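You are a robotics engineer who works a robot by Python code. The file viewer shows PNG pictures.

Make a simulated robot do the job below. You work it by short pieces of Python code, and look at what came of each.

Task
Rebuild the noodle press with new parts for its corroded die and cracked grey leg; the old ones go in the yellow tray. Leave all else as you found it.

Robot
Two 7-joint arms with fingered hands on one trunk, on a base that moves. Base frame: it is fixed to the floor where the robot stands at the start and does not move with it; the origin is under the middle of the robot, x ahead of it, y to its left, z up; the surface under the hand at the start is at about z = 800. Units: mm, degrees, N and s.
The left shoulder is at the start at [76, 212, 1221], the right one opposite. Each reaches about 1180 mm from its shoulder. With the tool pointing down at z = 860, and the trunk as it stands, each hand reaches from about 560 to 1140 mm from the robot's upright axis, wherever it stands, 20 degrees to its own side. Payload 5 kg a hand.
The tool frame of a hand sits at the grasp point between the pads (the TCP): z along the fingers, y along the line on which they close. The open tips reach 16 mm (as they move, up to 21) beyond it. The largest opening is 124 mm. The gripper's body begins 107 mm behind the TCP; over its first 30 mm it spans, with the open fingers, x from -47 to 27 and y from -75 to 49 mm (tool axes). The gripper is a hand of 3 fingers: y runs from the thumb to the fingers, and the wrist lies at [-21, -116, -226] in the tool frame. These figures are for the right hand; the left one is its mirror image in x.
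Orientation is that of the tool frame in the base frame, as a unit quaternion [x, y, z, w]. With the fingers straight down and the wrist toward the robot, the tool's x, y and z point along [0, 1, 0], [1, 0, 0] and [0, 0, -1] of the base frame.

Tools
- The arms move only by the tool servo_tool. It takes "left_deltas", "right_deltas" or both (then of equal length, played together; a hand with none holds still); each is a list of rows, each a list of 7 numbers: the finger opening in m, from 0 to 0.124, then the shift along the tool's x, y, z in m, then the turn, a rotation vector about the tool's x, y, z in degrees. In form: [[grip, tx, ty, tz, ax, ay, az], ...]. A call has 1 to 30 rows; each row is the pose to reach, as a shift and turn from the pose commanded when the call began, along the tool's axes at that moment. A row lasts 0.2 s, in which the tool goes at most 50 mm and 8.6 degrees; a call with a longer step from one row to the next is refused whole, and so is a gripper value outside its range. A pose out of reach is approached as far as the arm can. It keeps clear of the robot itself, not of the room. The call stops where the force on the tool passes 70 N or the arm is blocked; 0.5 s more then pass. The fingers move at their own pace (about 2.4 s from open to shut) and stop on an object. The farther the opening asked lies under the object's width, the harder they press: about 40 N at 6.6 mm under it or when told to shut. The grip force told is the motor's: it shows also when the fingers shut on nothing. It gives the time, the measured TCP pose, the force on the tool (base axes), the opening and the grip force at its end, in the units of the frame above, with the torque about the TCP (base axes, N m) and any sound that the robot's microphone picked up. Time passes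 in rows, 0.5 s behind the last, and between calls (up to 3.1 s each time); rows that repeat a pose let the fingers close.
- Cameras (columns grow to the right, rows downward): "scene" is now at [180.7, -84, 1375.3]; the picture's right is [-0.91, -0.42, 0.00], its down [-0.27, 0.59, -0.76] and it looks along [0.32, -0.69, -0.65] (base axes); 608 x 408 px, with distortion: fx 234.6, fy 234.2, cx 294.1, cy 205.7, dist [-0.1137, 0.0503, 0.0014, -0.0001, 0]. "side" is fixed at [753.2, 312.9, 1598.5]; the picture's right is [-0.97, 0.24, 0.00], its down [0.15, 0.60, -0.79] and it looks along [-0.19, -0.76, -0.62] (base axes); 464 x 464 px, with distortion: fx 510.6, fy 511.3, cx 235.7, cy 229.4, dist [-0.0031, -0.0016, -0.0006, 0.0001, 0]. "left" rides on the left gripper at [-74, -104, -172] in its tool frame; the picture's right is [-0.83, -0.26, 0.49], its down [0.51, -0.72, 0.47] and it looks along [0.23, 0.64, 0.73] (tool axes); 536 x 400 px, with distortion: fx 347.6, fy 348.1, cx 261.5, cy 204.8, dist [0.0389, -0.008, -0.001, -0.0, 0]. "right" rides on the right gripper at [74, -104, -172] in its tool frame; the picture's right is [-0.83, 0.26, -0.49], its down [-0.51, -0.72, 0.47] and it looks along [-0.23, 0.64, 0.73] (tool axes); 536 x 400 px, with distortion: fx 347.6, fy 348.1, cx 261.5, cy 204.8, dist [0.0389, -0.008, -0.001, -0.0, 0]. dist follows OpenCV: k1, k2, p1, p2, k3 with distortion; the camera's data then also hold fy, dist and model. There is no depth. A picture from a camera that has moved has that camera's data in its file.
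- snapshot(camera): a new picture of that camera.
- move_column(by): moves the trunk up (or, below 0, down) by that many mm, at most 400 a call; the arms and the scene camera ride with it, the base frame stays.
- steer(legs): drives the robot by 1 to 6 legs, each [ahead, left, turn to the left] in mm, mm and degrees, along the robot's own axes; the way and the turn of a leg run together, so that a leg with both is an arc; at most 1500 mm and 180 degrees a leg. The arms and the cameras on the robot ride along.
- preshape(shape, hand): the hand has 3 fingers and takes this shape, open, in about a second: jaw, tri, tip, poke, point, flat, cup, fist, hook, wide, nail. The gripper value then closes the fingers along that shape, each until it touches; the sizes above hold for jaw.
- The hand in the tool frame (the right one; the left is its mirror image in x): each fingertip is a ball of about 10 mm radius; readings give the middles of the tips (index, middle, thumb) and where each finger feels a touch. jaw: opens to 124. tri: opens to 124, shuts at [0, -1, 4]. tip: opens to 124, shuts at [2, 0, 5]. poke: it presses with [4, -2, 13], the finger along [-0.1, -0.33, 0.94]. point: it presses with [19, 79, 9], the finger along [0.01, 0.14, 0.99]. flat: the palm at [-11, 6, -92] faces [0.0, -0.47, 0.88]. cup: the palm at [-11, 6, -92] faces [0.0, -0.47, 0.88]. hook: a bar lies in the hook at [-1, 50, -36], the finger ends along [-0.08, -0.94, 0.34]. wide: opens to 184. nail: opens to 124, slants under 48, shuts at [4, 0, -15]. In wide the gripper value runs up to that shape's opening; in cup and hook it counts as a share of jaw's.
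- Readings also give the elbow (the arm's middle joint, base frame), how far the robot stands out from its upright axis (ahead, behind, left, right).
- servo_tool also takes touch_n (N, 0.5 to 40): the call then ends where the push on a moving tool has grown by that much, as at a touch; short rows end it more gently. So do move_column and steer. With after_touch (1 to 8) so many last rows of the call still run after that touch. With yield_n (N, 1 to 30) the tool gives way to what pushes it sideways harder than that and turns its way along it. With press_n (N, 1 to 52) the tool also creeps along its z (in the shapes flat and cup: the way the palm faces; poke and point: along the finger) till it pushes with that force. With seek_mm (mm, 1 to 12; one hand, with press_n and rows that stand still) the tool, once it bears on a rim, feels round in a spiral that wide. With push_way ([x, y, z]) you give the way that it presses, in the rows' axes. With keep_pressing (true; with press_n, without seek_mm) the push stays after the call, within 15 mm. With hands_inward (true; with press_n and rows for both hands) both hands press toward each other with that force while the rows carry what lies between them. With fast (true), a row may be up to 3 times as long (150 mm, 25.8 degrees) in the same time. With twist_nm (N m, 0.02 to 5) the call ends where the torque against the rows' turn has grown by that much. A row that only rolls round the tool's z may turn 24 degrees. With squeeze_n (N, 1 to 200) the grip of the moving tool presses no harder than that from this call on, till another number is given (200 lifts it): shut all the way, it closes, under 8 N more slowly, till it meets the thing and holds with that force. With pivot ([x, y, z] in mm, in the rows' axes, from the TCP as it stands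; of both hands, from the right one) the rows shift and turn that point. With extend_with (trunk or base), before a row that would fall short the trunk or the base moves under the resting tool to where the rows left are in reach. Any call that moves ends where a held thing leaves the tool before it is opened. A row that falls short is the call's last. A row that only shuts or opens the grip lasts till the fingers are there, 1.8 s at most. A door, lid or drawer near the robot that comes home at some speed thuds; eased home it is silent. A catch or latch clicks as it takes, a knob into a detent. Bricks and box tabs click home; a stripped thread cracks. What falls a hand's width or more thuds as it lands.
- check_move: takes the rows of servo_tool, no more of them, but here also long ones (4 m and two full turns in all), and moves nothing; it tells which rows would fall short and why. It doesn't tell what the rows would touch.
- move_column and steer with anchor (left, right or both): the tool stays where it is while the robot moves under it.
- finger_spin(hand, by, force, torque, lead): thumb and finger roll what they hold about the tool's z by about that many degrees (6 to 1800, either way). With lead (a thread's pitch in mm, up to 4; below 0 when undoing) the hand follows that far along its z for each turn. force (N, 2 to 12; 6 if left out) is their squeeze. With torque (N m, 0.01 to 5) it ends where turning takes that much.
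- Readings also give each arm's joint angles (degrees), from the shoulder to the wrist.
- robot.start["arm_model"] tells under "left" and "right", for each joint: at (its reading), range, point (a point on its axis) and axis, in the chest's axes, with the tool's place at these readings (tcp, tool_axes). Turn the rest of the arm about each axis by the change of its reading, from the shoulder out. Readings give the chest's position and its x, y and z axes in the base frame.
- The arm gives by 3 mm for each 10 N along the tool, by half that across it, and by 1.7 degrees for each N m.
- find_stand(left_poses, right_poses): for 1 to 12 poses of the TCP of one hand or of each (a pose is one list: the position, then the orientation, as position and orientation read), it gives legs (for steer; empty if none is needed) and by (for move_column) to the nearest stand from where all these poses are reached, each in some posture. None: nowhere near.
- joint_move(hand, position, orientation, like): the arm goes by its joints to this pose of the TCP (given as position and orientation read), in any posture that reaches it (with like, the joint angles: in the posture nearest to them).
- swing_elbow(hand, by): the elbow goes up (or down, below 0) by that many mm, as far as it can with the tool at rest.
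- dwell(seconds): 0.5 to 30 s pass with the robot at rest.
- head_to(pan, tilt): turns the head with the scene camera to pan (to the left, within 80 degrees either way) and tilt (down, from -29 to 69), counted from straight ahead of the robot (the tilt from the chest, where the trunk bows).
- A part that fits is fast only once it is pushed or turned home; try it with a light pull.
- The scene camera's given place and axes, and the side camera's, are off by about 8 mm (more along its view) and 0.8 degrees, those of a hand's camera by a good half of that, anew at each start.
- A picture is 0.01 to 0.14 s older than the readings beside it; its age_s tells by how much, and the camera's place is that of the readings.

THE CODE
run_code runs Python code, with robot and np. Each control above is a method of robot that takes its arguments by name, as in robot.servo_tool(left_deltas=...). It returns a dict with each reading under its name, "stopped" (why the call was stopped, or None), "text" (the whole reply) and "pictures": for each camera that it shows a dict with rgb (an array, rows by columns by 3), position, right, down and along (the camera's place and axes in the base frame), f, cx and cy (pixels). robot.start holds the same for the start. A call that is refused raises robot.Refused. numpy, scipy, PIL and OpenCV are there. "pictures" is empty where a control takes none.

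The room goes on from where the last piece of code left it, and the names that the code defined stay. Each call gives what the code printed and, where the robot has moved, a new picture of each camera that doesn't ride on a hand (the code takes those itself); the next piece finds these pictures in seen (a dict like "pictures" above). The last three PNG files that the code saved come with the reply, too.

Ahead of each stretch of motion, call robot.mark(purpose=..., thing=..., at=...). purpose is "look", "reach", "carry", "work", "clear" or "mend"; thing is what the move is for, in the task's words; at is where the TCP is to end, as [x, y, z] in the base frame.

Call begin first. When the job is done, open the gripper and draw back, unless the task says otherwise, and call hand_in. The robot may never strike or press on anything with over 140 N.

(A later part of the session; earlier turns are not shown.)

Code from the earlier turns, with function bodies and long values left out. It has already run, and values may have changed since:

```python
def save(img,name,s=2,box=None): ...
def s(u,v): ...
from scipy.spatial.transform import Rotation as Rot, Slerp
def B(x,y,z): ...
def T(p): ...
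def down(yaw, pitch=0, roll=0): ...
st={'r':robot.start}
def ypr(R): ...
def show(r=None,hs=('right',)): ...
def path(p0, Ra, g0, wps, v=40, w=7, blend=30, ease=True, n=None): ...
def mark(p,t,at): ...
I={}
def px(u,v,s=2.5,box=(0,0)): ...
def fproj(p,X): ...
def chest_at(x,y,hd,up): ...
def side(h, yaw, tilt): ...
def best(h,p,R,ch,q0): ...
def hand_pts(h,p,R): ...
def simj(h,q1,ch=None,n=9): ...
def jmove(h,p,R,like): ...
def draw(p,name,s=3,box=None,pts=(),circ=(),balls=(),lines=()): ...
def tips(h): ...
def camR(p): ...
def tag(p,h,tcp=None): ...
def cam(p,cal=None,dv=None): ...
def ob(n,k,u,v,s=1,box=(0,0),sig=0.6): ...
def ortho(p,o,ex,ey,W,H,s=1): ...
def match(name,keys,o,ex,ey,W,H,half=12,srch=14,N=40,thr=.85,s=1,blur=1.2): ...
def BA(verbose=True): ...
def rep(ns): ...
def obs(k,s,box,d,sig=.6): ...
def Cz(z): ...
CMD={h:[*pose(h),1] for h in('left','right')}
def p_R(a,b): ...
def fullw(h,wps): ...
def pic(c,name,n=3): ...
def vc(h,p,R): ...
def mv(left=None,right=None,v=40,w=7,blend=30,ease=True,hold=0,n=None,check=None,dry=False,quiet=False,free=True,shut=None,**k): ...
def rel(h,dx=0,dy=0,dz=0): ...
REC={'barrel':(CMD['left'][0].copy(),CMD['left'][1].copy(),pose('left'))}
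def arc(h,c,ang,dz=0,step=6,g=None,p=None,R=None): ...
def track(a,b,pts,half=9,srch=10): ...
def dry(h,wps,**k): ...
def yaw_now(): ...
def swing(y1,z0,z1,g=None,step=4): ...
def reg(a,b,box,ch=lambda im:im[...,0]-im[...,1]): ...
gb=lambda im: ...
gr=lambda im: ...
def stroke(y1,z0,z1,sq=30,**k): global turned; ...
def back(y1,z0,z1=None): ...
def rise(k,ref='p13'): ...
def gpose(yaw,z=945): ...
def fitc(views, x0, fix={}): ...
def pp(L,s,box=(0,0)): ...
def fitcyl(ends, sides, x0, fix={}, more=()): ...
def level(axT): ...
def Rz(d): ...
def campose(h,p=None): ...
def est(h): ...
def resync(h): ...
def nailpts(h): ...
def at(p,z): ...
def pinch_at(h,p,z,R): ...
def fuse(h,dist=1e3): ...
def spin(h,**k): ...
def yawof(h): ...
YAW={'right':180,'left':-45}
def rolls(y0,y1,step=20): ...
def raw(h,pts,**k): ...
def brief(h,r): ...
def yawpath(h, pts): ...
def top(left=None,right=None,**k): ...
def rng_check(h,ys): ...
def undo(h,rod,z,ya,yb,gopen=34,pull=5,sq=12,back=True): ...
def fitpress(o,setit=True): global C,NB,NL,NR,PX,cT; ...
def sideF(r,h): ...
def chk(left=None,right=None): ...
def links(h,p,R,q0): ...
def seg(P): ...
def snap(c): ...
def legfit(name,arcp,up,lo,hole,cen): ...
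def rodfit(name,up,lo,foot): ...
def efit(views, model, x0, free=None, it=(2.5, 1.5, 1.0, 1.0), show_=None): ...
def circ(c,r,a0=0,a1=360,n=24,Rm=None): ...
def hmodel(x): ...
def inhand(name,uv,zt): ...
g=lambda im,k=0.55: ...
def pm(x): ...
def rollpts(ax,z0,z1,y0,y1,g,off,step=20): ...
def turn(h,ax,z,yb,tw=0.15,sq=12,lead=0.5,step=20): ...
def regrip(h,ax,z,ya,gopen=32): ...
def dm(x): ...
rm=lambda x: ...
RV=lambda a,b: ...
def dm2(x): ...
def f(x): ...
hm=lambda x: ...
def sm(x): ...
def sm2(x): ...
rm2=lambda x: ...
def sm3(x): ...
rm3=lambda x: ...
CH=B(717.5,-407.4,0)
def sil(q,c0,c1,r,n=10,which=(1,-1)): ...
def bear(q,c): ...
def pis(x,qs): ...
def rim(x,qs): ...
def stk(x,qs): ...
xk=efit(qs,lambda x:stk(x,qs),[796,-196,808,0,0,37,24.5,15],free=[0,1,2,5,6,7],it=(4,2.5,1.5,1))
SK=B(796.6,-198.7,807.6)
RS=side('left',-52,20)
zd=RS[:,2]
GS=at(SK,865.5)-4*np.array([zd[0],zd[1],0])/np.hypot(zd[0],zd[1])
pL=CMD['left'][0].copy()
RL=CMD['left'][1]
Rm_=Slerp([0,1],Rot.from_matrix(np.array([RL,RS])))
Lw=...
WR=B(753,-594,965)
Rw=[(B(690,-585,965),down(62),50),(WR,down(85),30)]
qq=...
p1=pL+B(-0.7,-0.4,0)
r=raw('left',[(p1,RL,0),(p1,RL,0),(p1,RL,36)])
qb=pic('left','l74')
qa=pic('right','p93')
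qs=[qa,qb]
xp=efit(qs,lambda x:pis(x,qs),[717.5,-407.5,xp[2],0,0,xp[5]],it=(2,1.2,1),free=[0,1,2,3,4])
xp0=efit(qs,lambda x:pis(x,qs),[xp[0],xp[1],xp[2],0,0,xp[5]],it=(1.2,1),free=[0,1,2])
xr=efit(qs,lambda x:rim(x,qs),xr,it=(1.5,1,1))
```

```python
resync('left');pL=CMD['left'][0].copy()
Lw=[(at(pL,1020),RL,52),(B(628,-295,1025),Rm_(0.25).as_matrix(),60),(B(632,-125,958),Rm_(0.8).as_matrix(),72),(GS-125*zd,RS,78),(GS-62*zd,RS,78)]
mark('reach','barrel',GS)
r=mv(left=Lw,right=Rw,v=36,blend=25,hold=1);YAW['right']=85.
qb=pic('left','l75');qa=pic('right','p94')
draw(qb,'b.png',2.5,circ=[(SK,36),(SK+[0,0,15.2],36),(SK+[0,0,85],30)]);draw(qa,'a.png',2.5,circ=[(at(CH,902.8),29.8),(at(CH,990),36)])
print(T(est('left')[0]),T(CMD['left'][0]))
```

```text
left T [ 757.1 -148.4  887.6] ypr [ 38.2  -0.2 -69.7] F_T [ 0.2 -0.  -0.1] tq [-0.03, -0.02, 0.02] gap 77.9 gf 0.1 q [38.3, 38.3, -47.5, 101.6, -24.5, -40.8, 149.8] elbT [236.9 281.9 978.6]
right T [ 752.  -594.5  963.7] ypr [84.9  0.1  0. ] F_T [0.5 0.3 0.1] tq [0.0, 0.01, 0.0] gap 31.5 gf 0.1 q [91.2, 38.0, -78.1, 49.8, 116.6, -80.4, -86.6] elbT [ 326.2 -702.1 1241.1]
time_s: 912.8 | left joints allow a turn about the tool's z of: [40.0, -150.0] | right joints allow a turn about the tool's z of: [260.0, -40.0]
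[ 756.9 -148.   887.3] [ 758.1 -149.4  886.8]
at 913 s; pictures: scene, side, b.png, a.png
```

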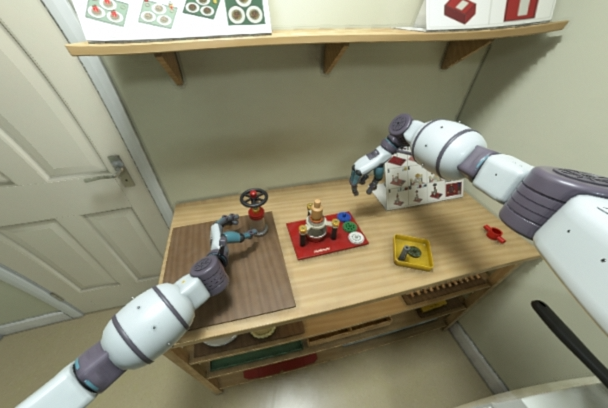

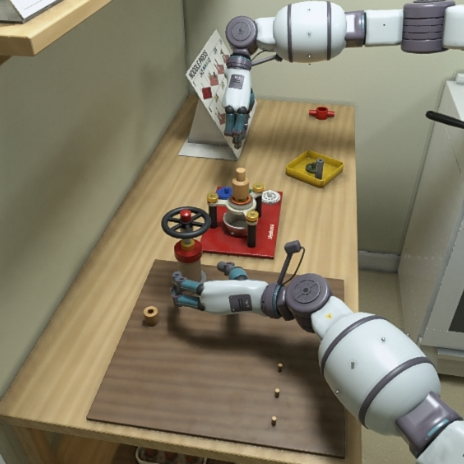

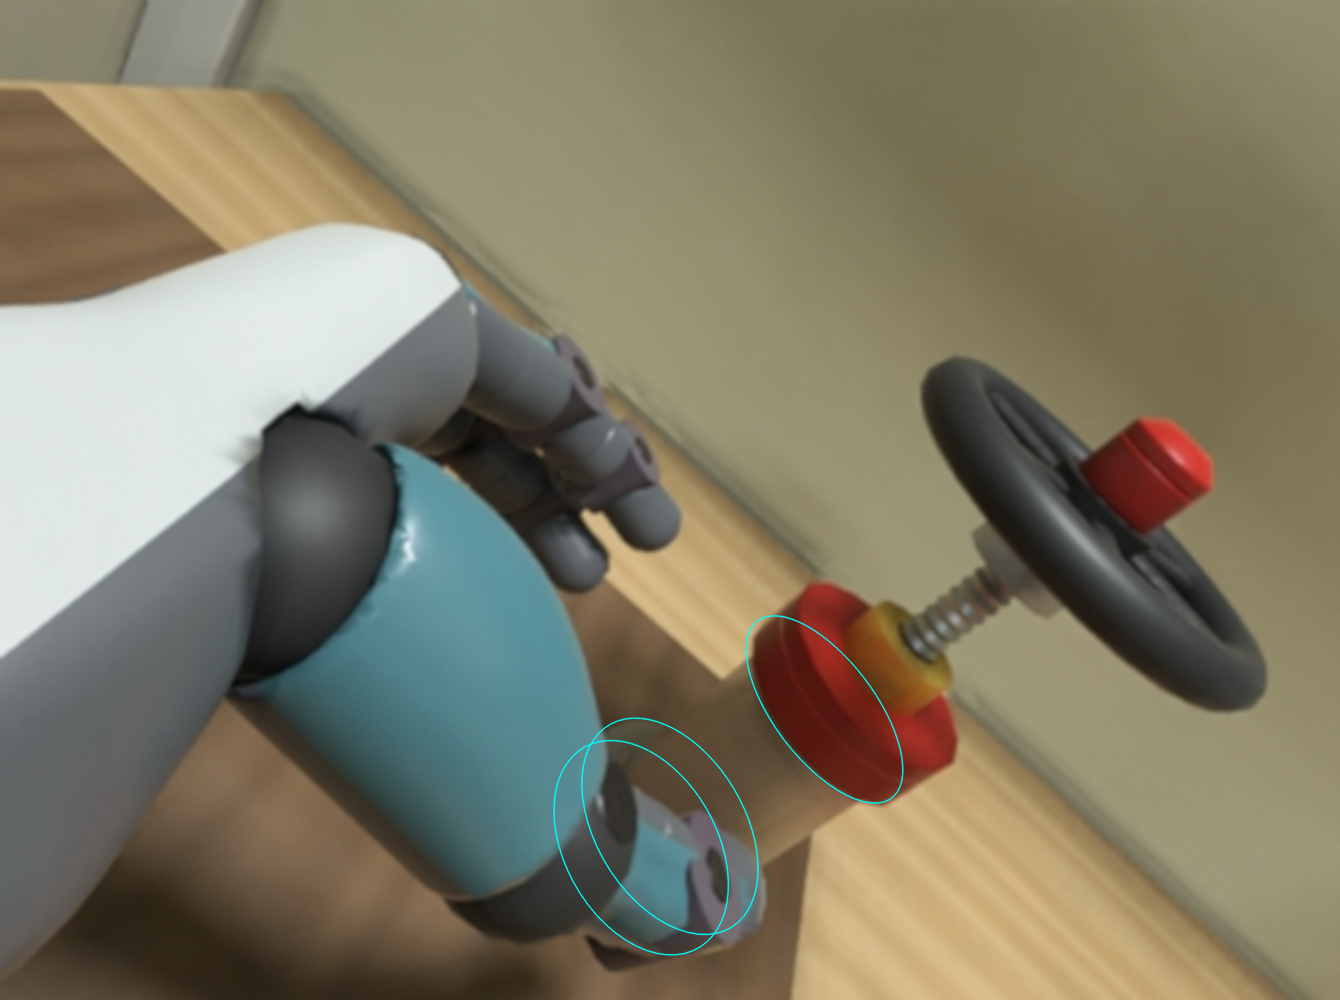

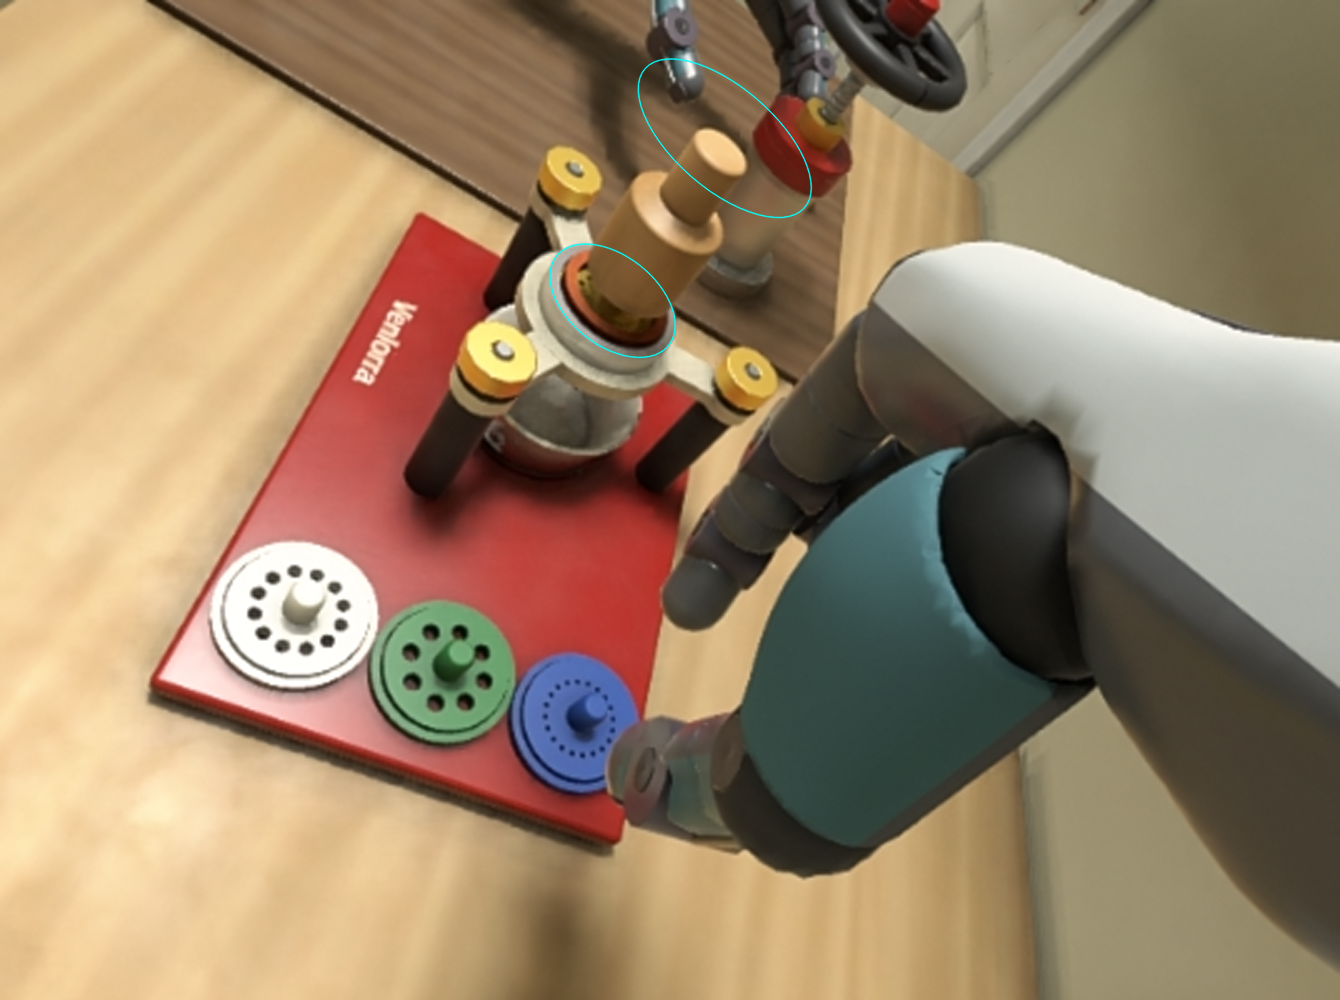

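```python
GS2=GS+RS[:,1]*1.0
r=mv(left=[(GS2,RS,72)],v=16,touch_n=5,hold=1);print(r.get('left_touch'))
if not r['stopped']:
    P_=CMD['left'][:2];r=raw('left',[(*P_,72),(*P_,0),(*P_,0),(*P_,0),(*P_,0)],squeeze_n=24);show(r,('left',));print(r['left_fingertips'])
qb=pic('left','l76');qa=pic('right','p95')
draw(qb,'b.png',2.5,circ=[(SK,36),(SK+[0,0,15.2],36),(SK+[0,0,85],30)]);draw(qa,'a.png',8,(260,0,390,130),circ=[(SK,36),(SK+[0,0,15.2],36),(SK+[0,0,85],30)])
print(T(est('left')[0]),T(CMD['left'][0]))
```

```text
left T [ 793.8 -194.1  865.9] ypr [ 38.1  -0.  -69.9] F_T [-0.7  0.9 -0.4] tq [-0.01, -0.01, 0.02] gap 73.8 gf 0.0 q [41.7, 31.1, -48.6, 92.8, -26.9, -38.7, 149.5] elbT [265.4 227.1 961.7]
time_s: 915.7 | left joints allow a turn about the tool's z of: [30.0, -170.0]
None
left T [ 793.9 -194.1  865.5] ypr [ 38.3  -0.1 -69.8] F_T [ 2.5  0.1 -0.9] tq [0.03, -0.02, 0.12] gap 40.0 gf 24.4 q [41.6, 31.0, -48.5, 92.7, -27.2, -38.8, 149.6] elbT [264.  228.9 966.4]
time_s: 918.2 | left_mean force: [0.44, -0.19, -0.1] | left_touch: [[-12.3, 22.0, 4.8], [12.9, 21.7, 4.5], [0.3, -26.8, 3.3]] | right_mean force: [0.15, -0.14, -0.09] | left joints allow a turn about the tool's z of: [30.0, -170.0]
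[[-12.6, 27.7, 4.6], [13.2, 28.8, 4.4], [-0.3, -34.2, 3.3]]
[ 794.4 -194.5  865.9] [ 794.3 -194.6  865.9]
at 918 s; pictures: scene, side, b.png, a.png
```

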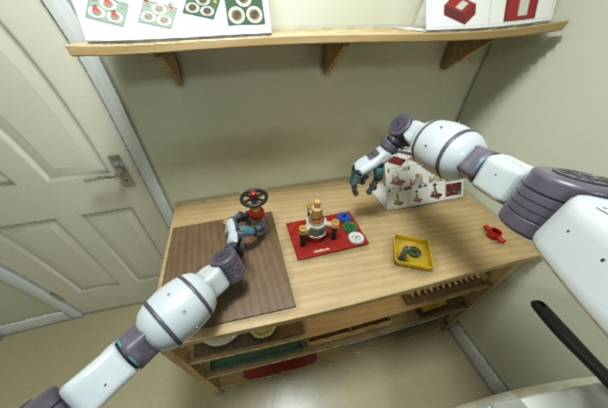

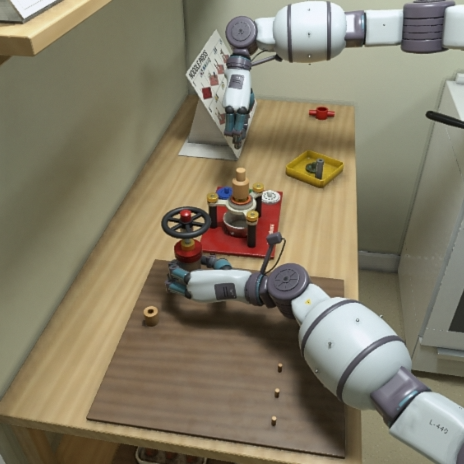

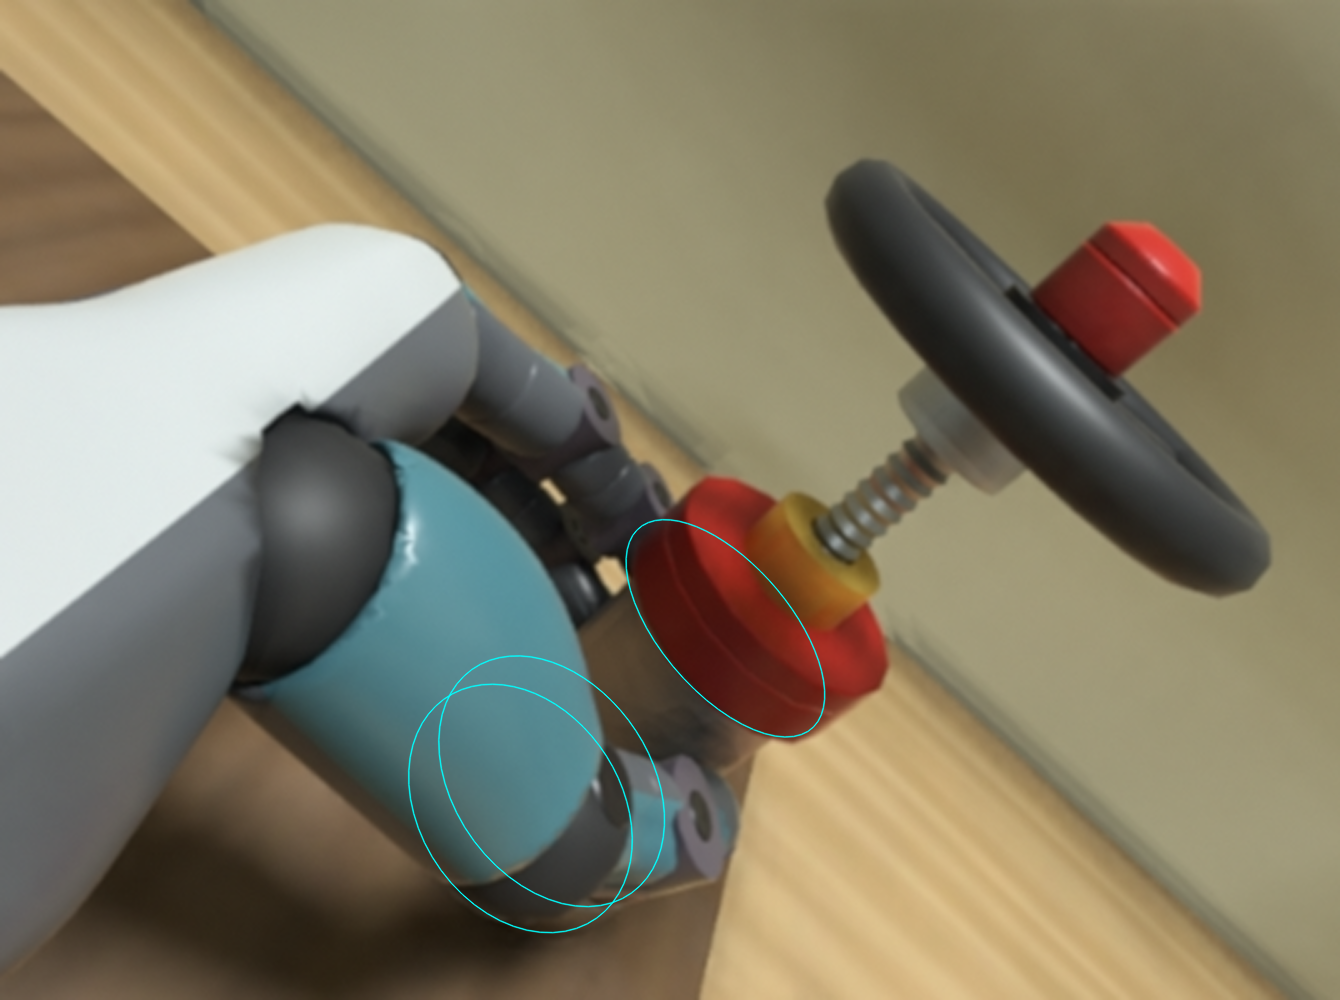

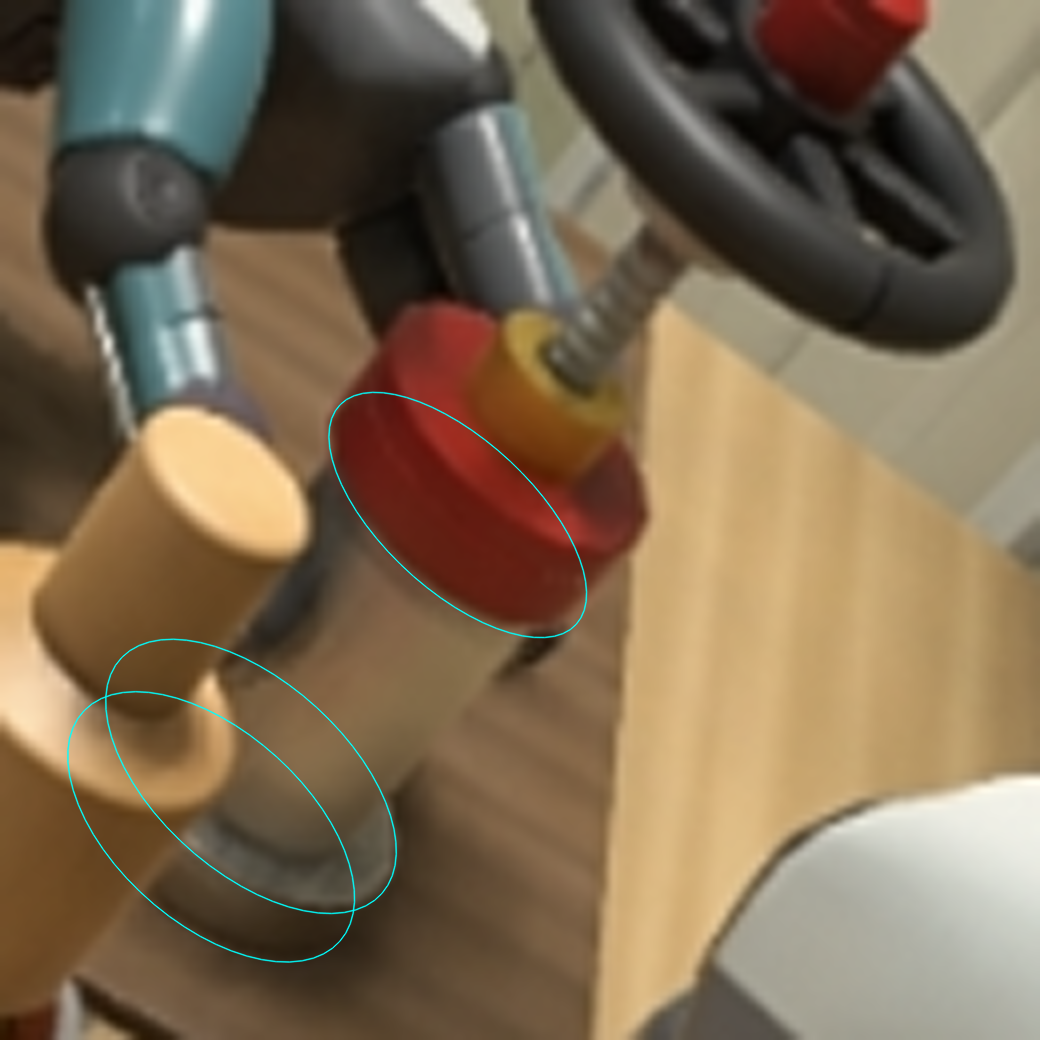

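```python
pg=est('left')[0];oS=RS.T@(SK-pg);print(oS)
PP=B(717.1,-407.9,0)
tgS=at(PP,996)-RS@oS
mark('carry','barrel',at(tgS,957))
r=mv(left=[(rel('left',dz=15),None,0)],v=6,quiet=True,hold=1);brief('left',r);print(r['left_touch'])
qb=pic('left','l77')
print(track('l76','l77',[px(1130,223),px(1200,290),px(1118,375),px(845,555),px(720,478),px(790,742),px(885,680)]).round(1).tolist())
mv(left=[(rel('left',dz=190),None,0),(at(tgS,tgS[2]+10),RS,0),(tgS,RS,0)],v=26,dry=True)
save(qb['rgb'],'b.png',2.5)
```

```text
[53.2 -0.8 24.3]
left T [ 795.4 -195.2  882.1] yaw 38.1 mF [-0.5 -0.2 -8.9] tq [0.03, -0.04, -0.02] gap 39.6 t 919.3 None []
[[-12.3, 20.9, 4.6], [13.5, 21.8, 4.4], [2.2, -27.1, 3.4]]
[[2.5, 8.7], [3.8, 11.2], [1.4, 10.4], [-0.6, 5.3], [-6.0, 4.4], [-3.6, 4.3], [-2.4, 5.7]]
18 every row is in reach
left
at 919 s; pictures: scene, side, b.png
```

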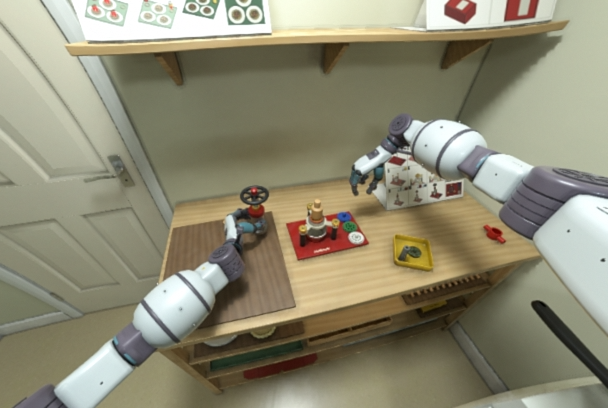

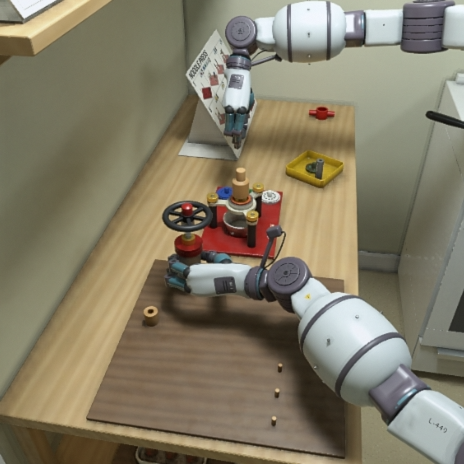

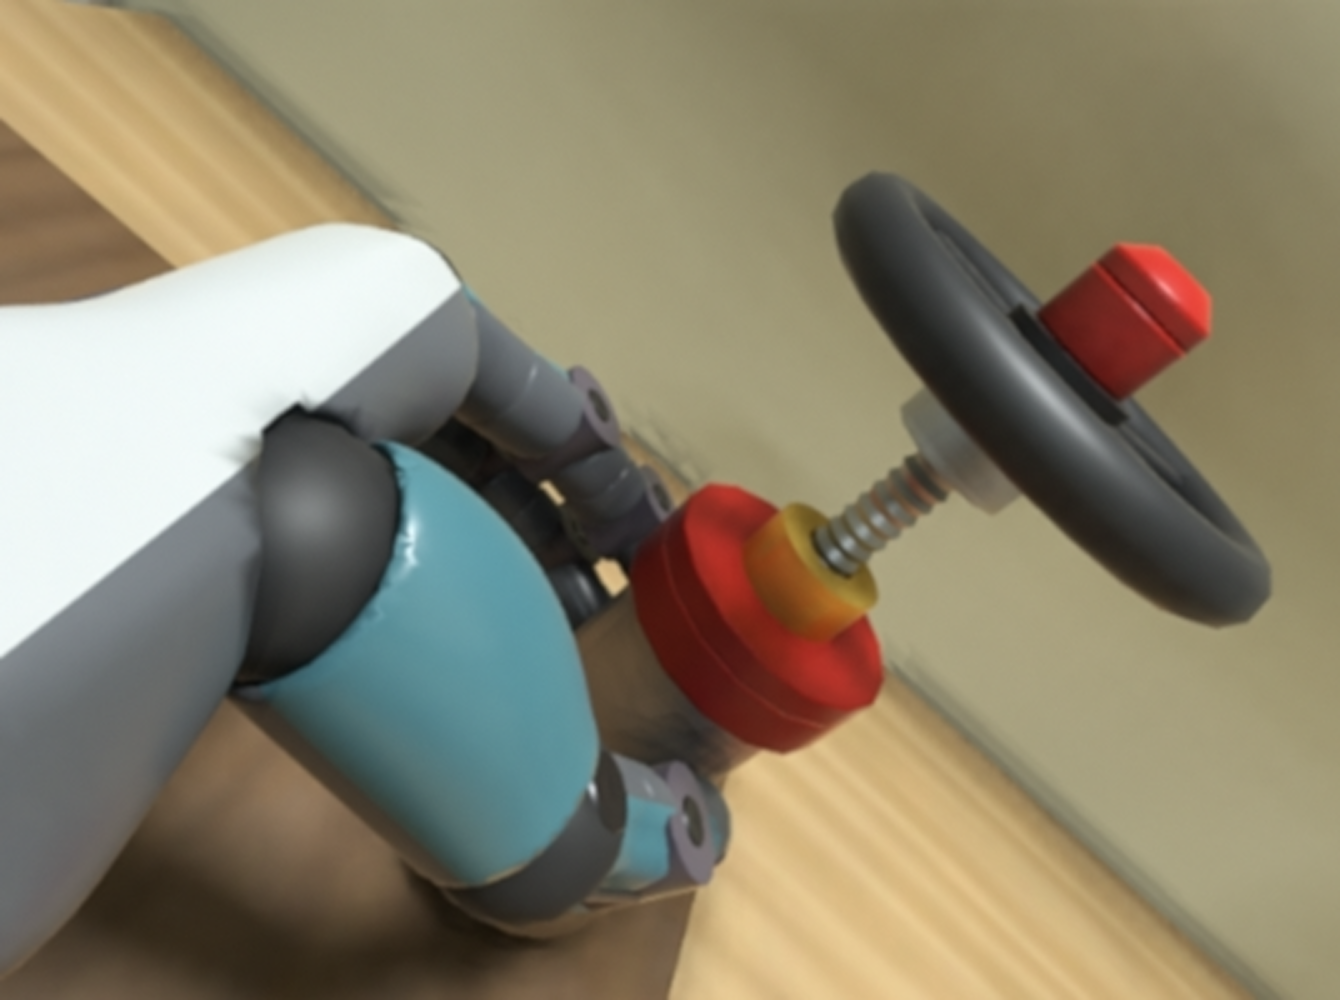

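```python
Rc=Rot.from_rotvec(np.cross([0,0,1.],RS[:,1])*np.radians(2.0)).as_matrix();RS2=Rc@RS
r=mv(left=[(rel('left',dz=185),RS2,0),(at(tgS,tgS[2]+12),RS2,0),(tgS,RS2,0)],v=24,blend=60,hold=2);print(r['left_touch'])
qb=pic('left','l78');qa=pic('right','p96')
draw(qa,'a.png',6,(210,0,370,160),circ=[(at(PP,996),36),(at(PP,1011.2),36),(at(PP,983),11),(at(PP,955),20)]);draw(qb,'b.png',2.5,circ=[(at(PP,996+85),30),(at(PP,955),20),(at(CH,902.8),29.8)])
print(T(est('left')[0]),T(CMD['left'][0]))
```

```text
left T [ 715.5 -404.  1054.4] ypr [ 37.9  -2.1 -70. ] F_T [-0.1 -0.8 -7.7] tq [0.06, -0.02, 0.01] gap 39.1 gf 24.2 q [54.8, 16.8, -57.8, 106.9, -18.3, -70.5, 139.2] elbT [350.5  98.8 982.1]
time_s: 924.7 | left_mean force: [-0.26, -0.04, -8.4] | left_touch: [[-12.1, 21.1, 4.4], [11.9, 21.4, 4.8], [-0.9, -27.2, 4.1]] | right_mean force: [-0.06, -0.1, 0.0] | left joints allow a turn about the tool's z of: [240.0, -110.0]
[[-12.1, 21.1, 4.4], [11.9, 21.4, 4.8], [-0.9, -27.2, 4.1]]
[ 714.1 -403.9 1054.3] [ 714.8 -403.8 1054.3]
at 925 s; pictures: scene, side, a.png, b.png
```

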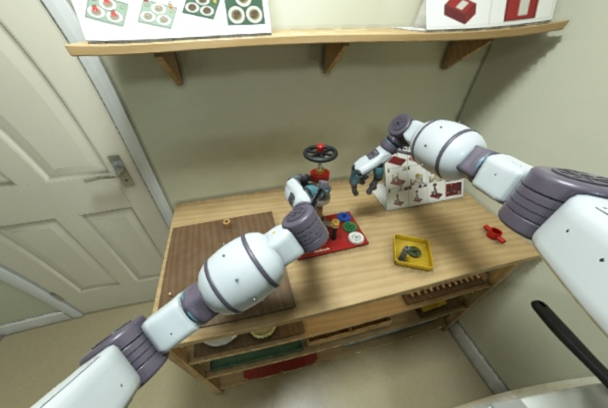

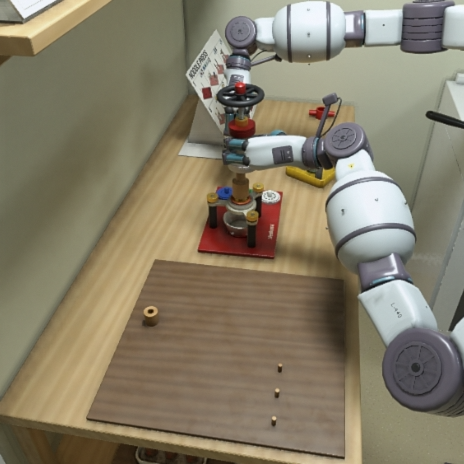

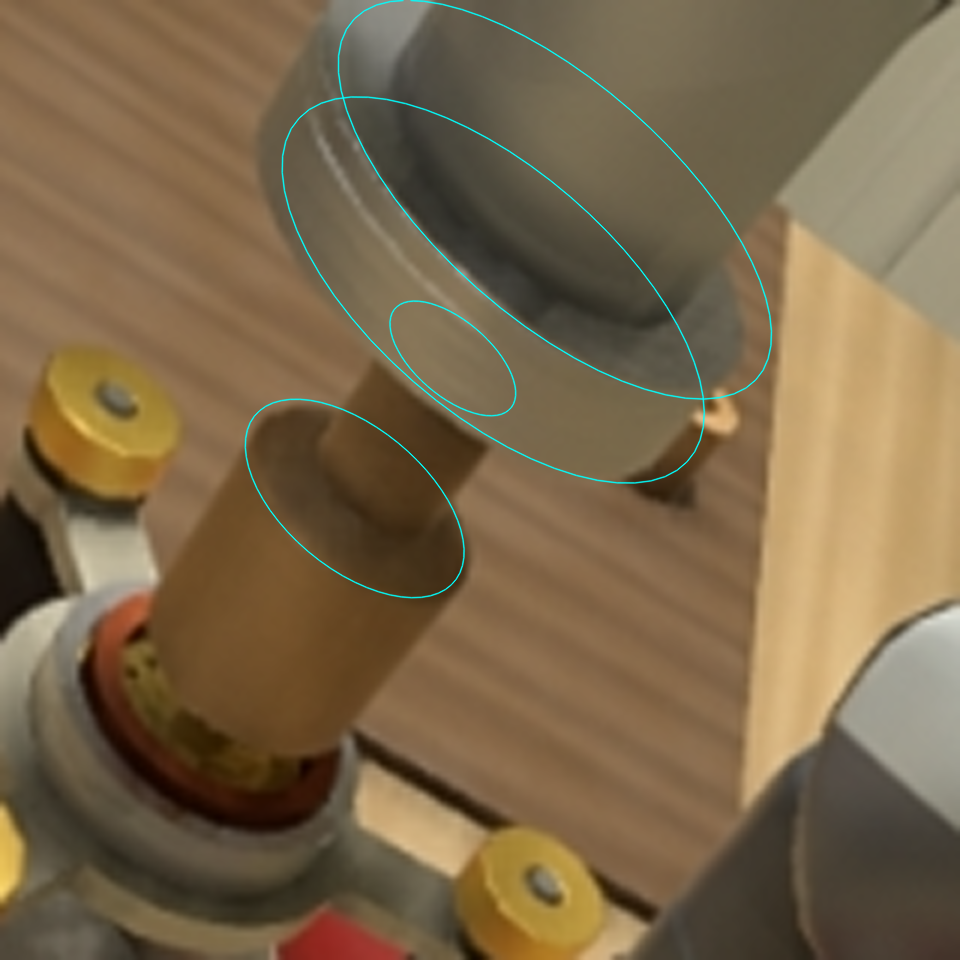

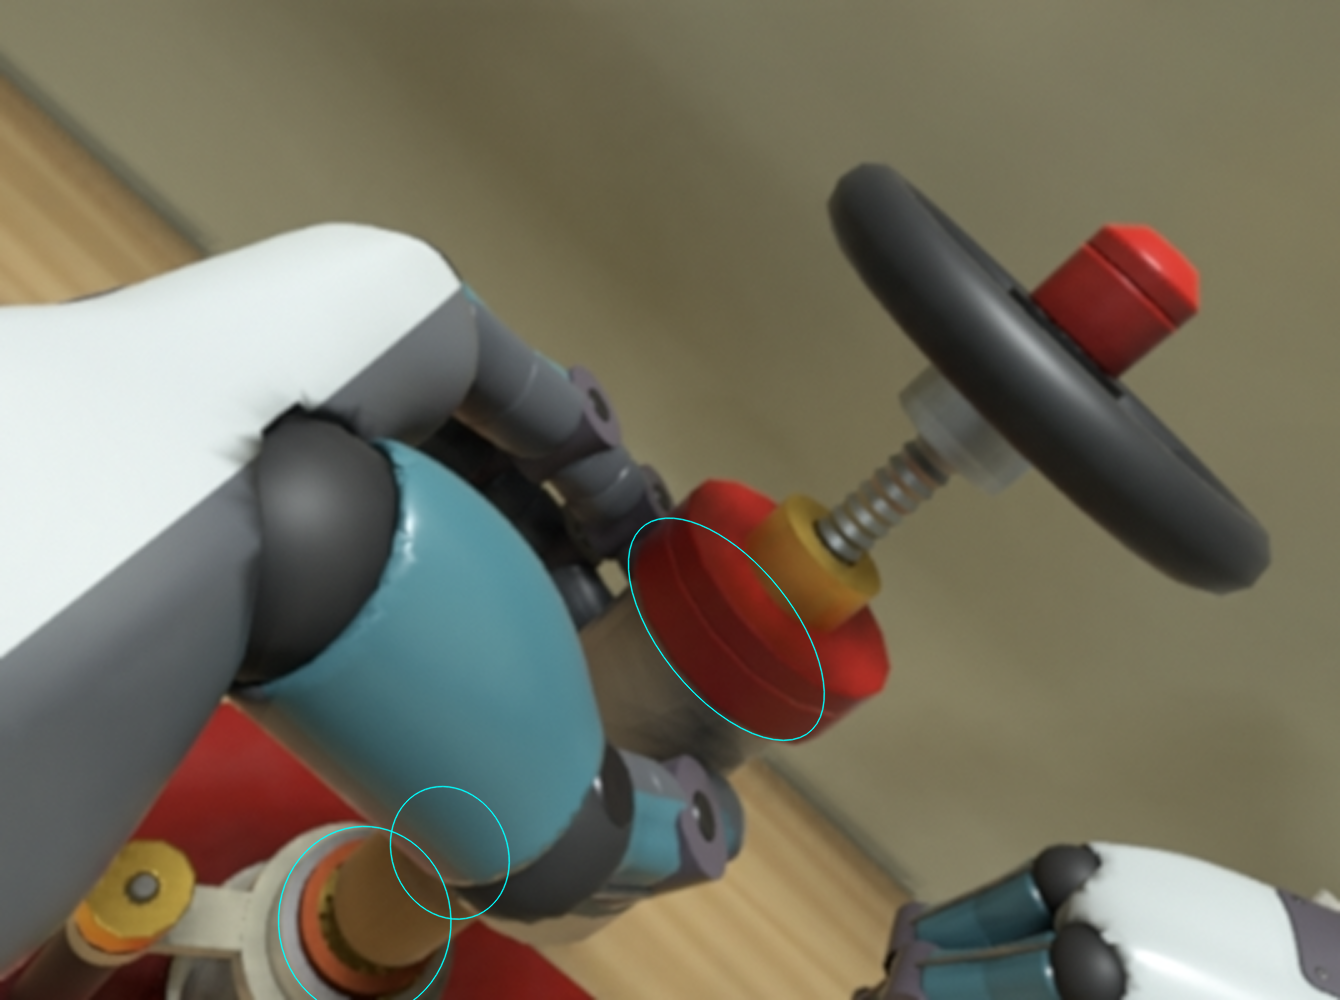

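```python
pic('right','p97',5);pic('left','l79',5)
save(g(I['p97']['rgb'],0.7),'a.png',2);save(g(I['l79']['rgb'],0.7),'b.png',2)
print(T(est('left')[0]),T(est('right')[0]))
```

```text
[ 714.1 -403.9 1054.3] [ 753.6 -594.8  964. ]
at 925 s; pictures: a.png, b.png
```

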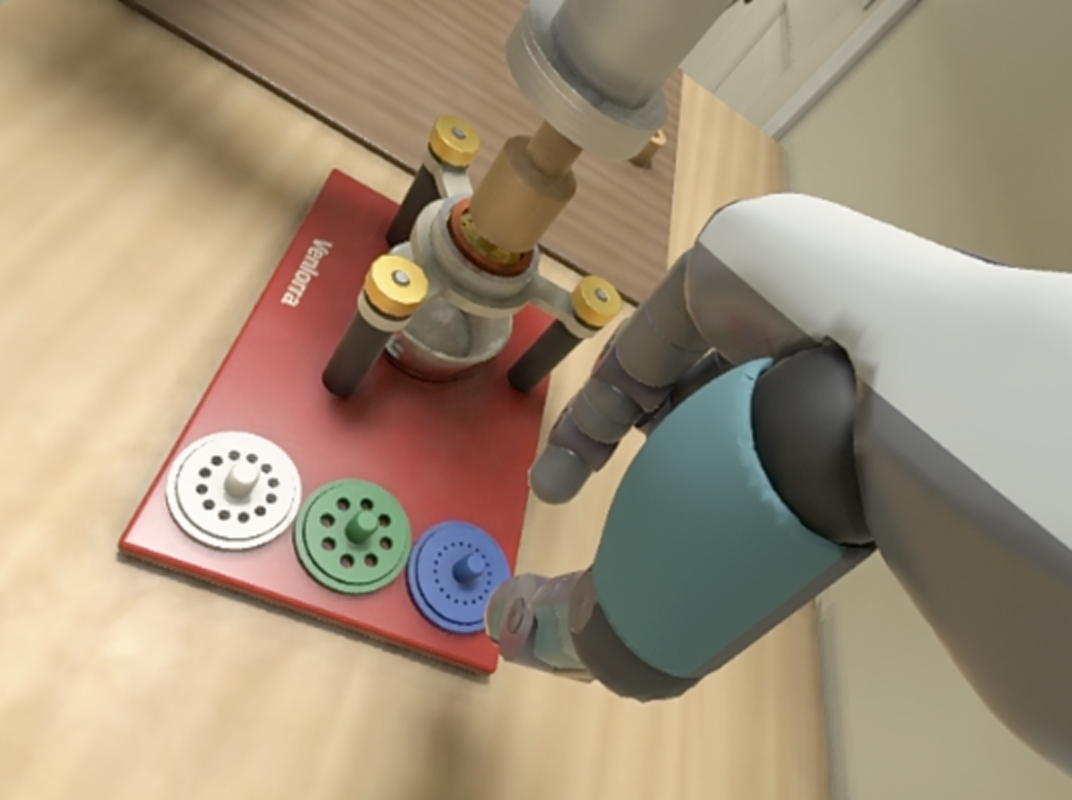

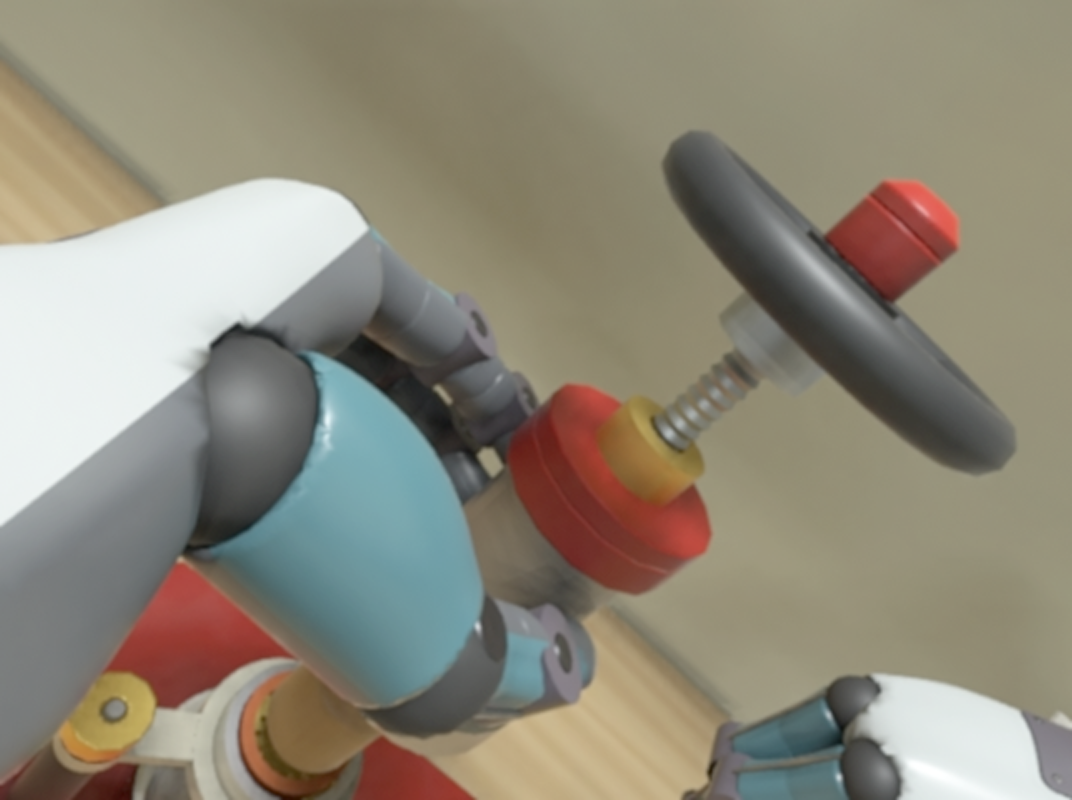

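```python
pts=[(315,215),(330,225),(345,262),(300,290),(285,195),(448,92),(478,115),(415,120),(445,150),(340,70),(335,85),(500,228),(375,148),(400,195),(352,195)]
for a in('l76','l77','l78'):
    print(a,track(a,'l79',pts).round(1).tolist())
q=cam('p97')
xr=efit([q],lambda x:rim(x,[q]),[717.3,-407.6,0],[0,1])
xp=efit([q],lambda x:pis(x,[q]),[717,-408.2,915.5,0,0,20],[0,1,2])
def stk2(x,qs):
    c=B(x[0],x[1],x[2]);Rm=RV(x[3],x[4]);u=Rm[:,2];out=[]
    for q in qs:
        b=bear(q,c);L=[circ(c,x[5],b-70,b+70,18,Rm),circ(c+x[7]*u,x[5],b-100,b+100,24,Rm)]
        L+=sil(q,c+25*u,c+50*u,x[6],10)
        out.append(L)
    return out
x0=[714,-407,996,0,0,36.04,24.65,15.23]
draw(q,'a.png',5,(200,0,400,170),lines=stk2(x0,[q])[0]+pis(xp,[q])[0]+rim(xr,[q])[0])
```

```text
l76 [[-21.2, -21.0], [0.7, 0.6], [1.2, 0.2], [99.6, -56.6], [1.7, -0.5], [-0.5, 0.9], [0.5, 0.0], [1.2, -0.1], [0.8, -0.2], [0.3, 0.6], [-0.4, 0.6], [1.7, -0.3], [-31.7, -154.4], [60.7, 62.5], [-0.5, -0.7]]
l77 [[-9.2, -137.3], [45.0, -26.8], [-24.1, -143.4], [-14.3, 11.3], [-39.6, -42.6], [-3.8, -8.3], [-7.2, -12.8], [-2.1, -7.9], [2.6, -13.1], [-4.8, -3.6], [-3.7, -3.9], [2.9, -15.9], [-57.3, -156.7], [145.0, 48.8], [-16.7, -34.0]]
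l78 [[0.1, 0.1], [-0.1, -0.1], [0.1, 0.3], [0.3, 0.1], [0.1, -0.1], [0.1, -0.1], [0.0, -0.1], [-0.0, -0.0], [0.0, 0.0], [0.0, -0.1], [-0.1, -0.0], [0.1, 0.0], [-0.1, -0.0], [-0.0, 0.4], [-0.0, 0.0]]
fit [717.33, -411.74, 0.0] n 28 med 0.1
fit [718.56, -406.96, 916.28, 0.0, 0.0, 20.0] n 39 med 0.07
at 925 s; pictures: a.png
```

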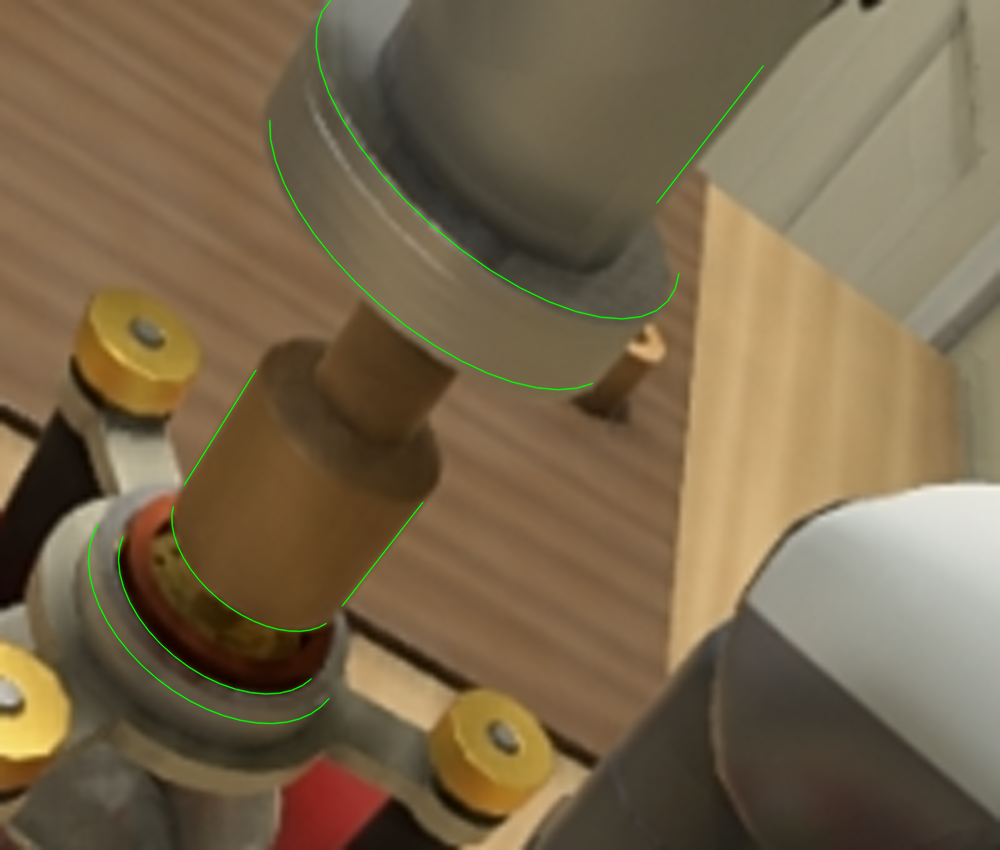

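```python
xs=efit([q],lambda x:stk2(x,[q]),x0,[0,1,2])
xs2=efit([q],lambda x:stk2(x,[q]),xs,[0,1,2,3,4])
xr=efit([q],lambda x:[[rim(x,[q])[0][0]]],[718.3,-407.6,0],[0,1],it=(1.5,1,1))
xr2=efit([q],lambda x:[[rim(x,[q])[0][0]]],[718.3,-407.6,0],[0,1,2],it=(1.5,1,1))
xp2=efit([q],lambda x:pis(x,[q]),xp,[0,1,2,3,4])
draw(q,'a.png',6,(190,0,360,170),lines=stk2(xs2,[q])[0]+pis(xp,[q])[0]+rim([718.3,-407.6,0],[q])[0],pts=[B(680.5,-346.9,905.5),B(682.9,-468.4,905.5),B(786.7,-405.3,905.5)])
save(g(I['p97']['rgb'],0.7),'b.png',6,(190,0,360,170))
```

```text
fit [712.96, -416.65, 1000.31, 0.0, 0.0, 36.04, 24.65, 15.23] n 37 med 0.21
fit [710.95, -416.53, 999.29, -1.97, 3.4, 36.04, 24.65, 15.23] n 47 med 0.12
fit [717.71, -407.45, 0.0] n 22 med 0.11
fit [717.3, -410.22, 2.55] n 23 med 0.13
fit [718.52, -406.82, 916.02, -0.41, 0.22, 20.0] n 41 med 0.09
at 925 s; pictures: a.png, b.png
```

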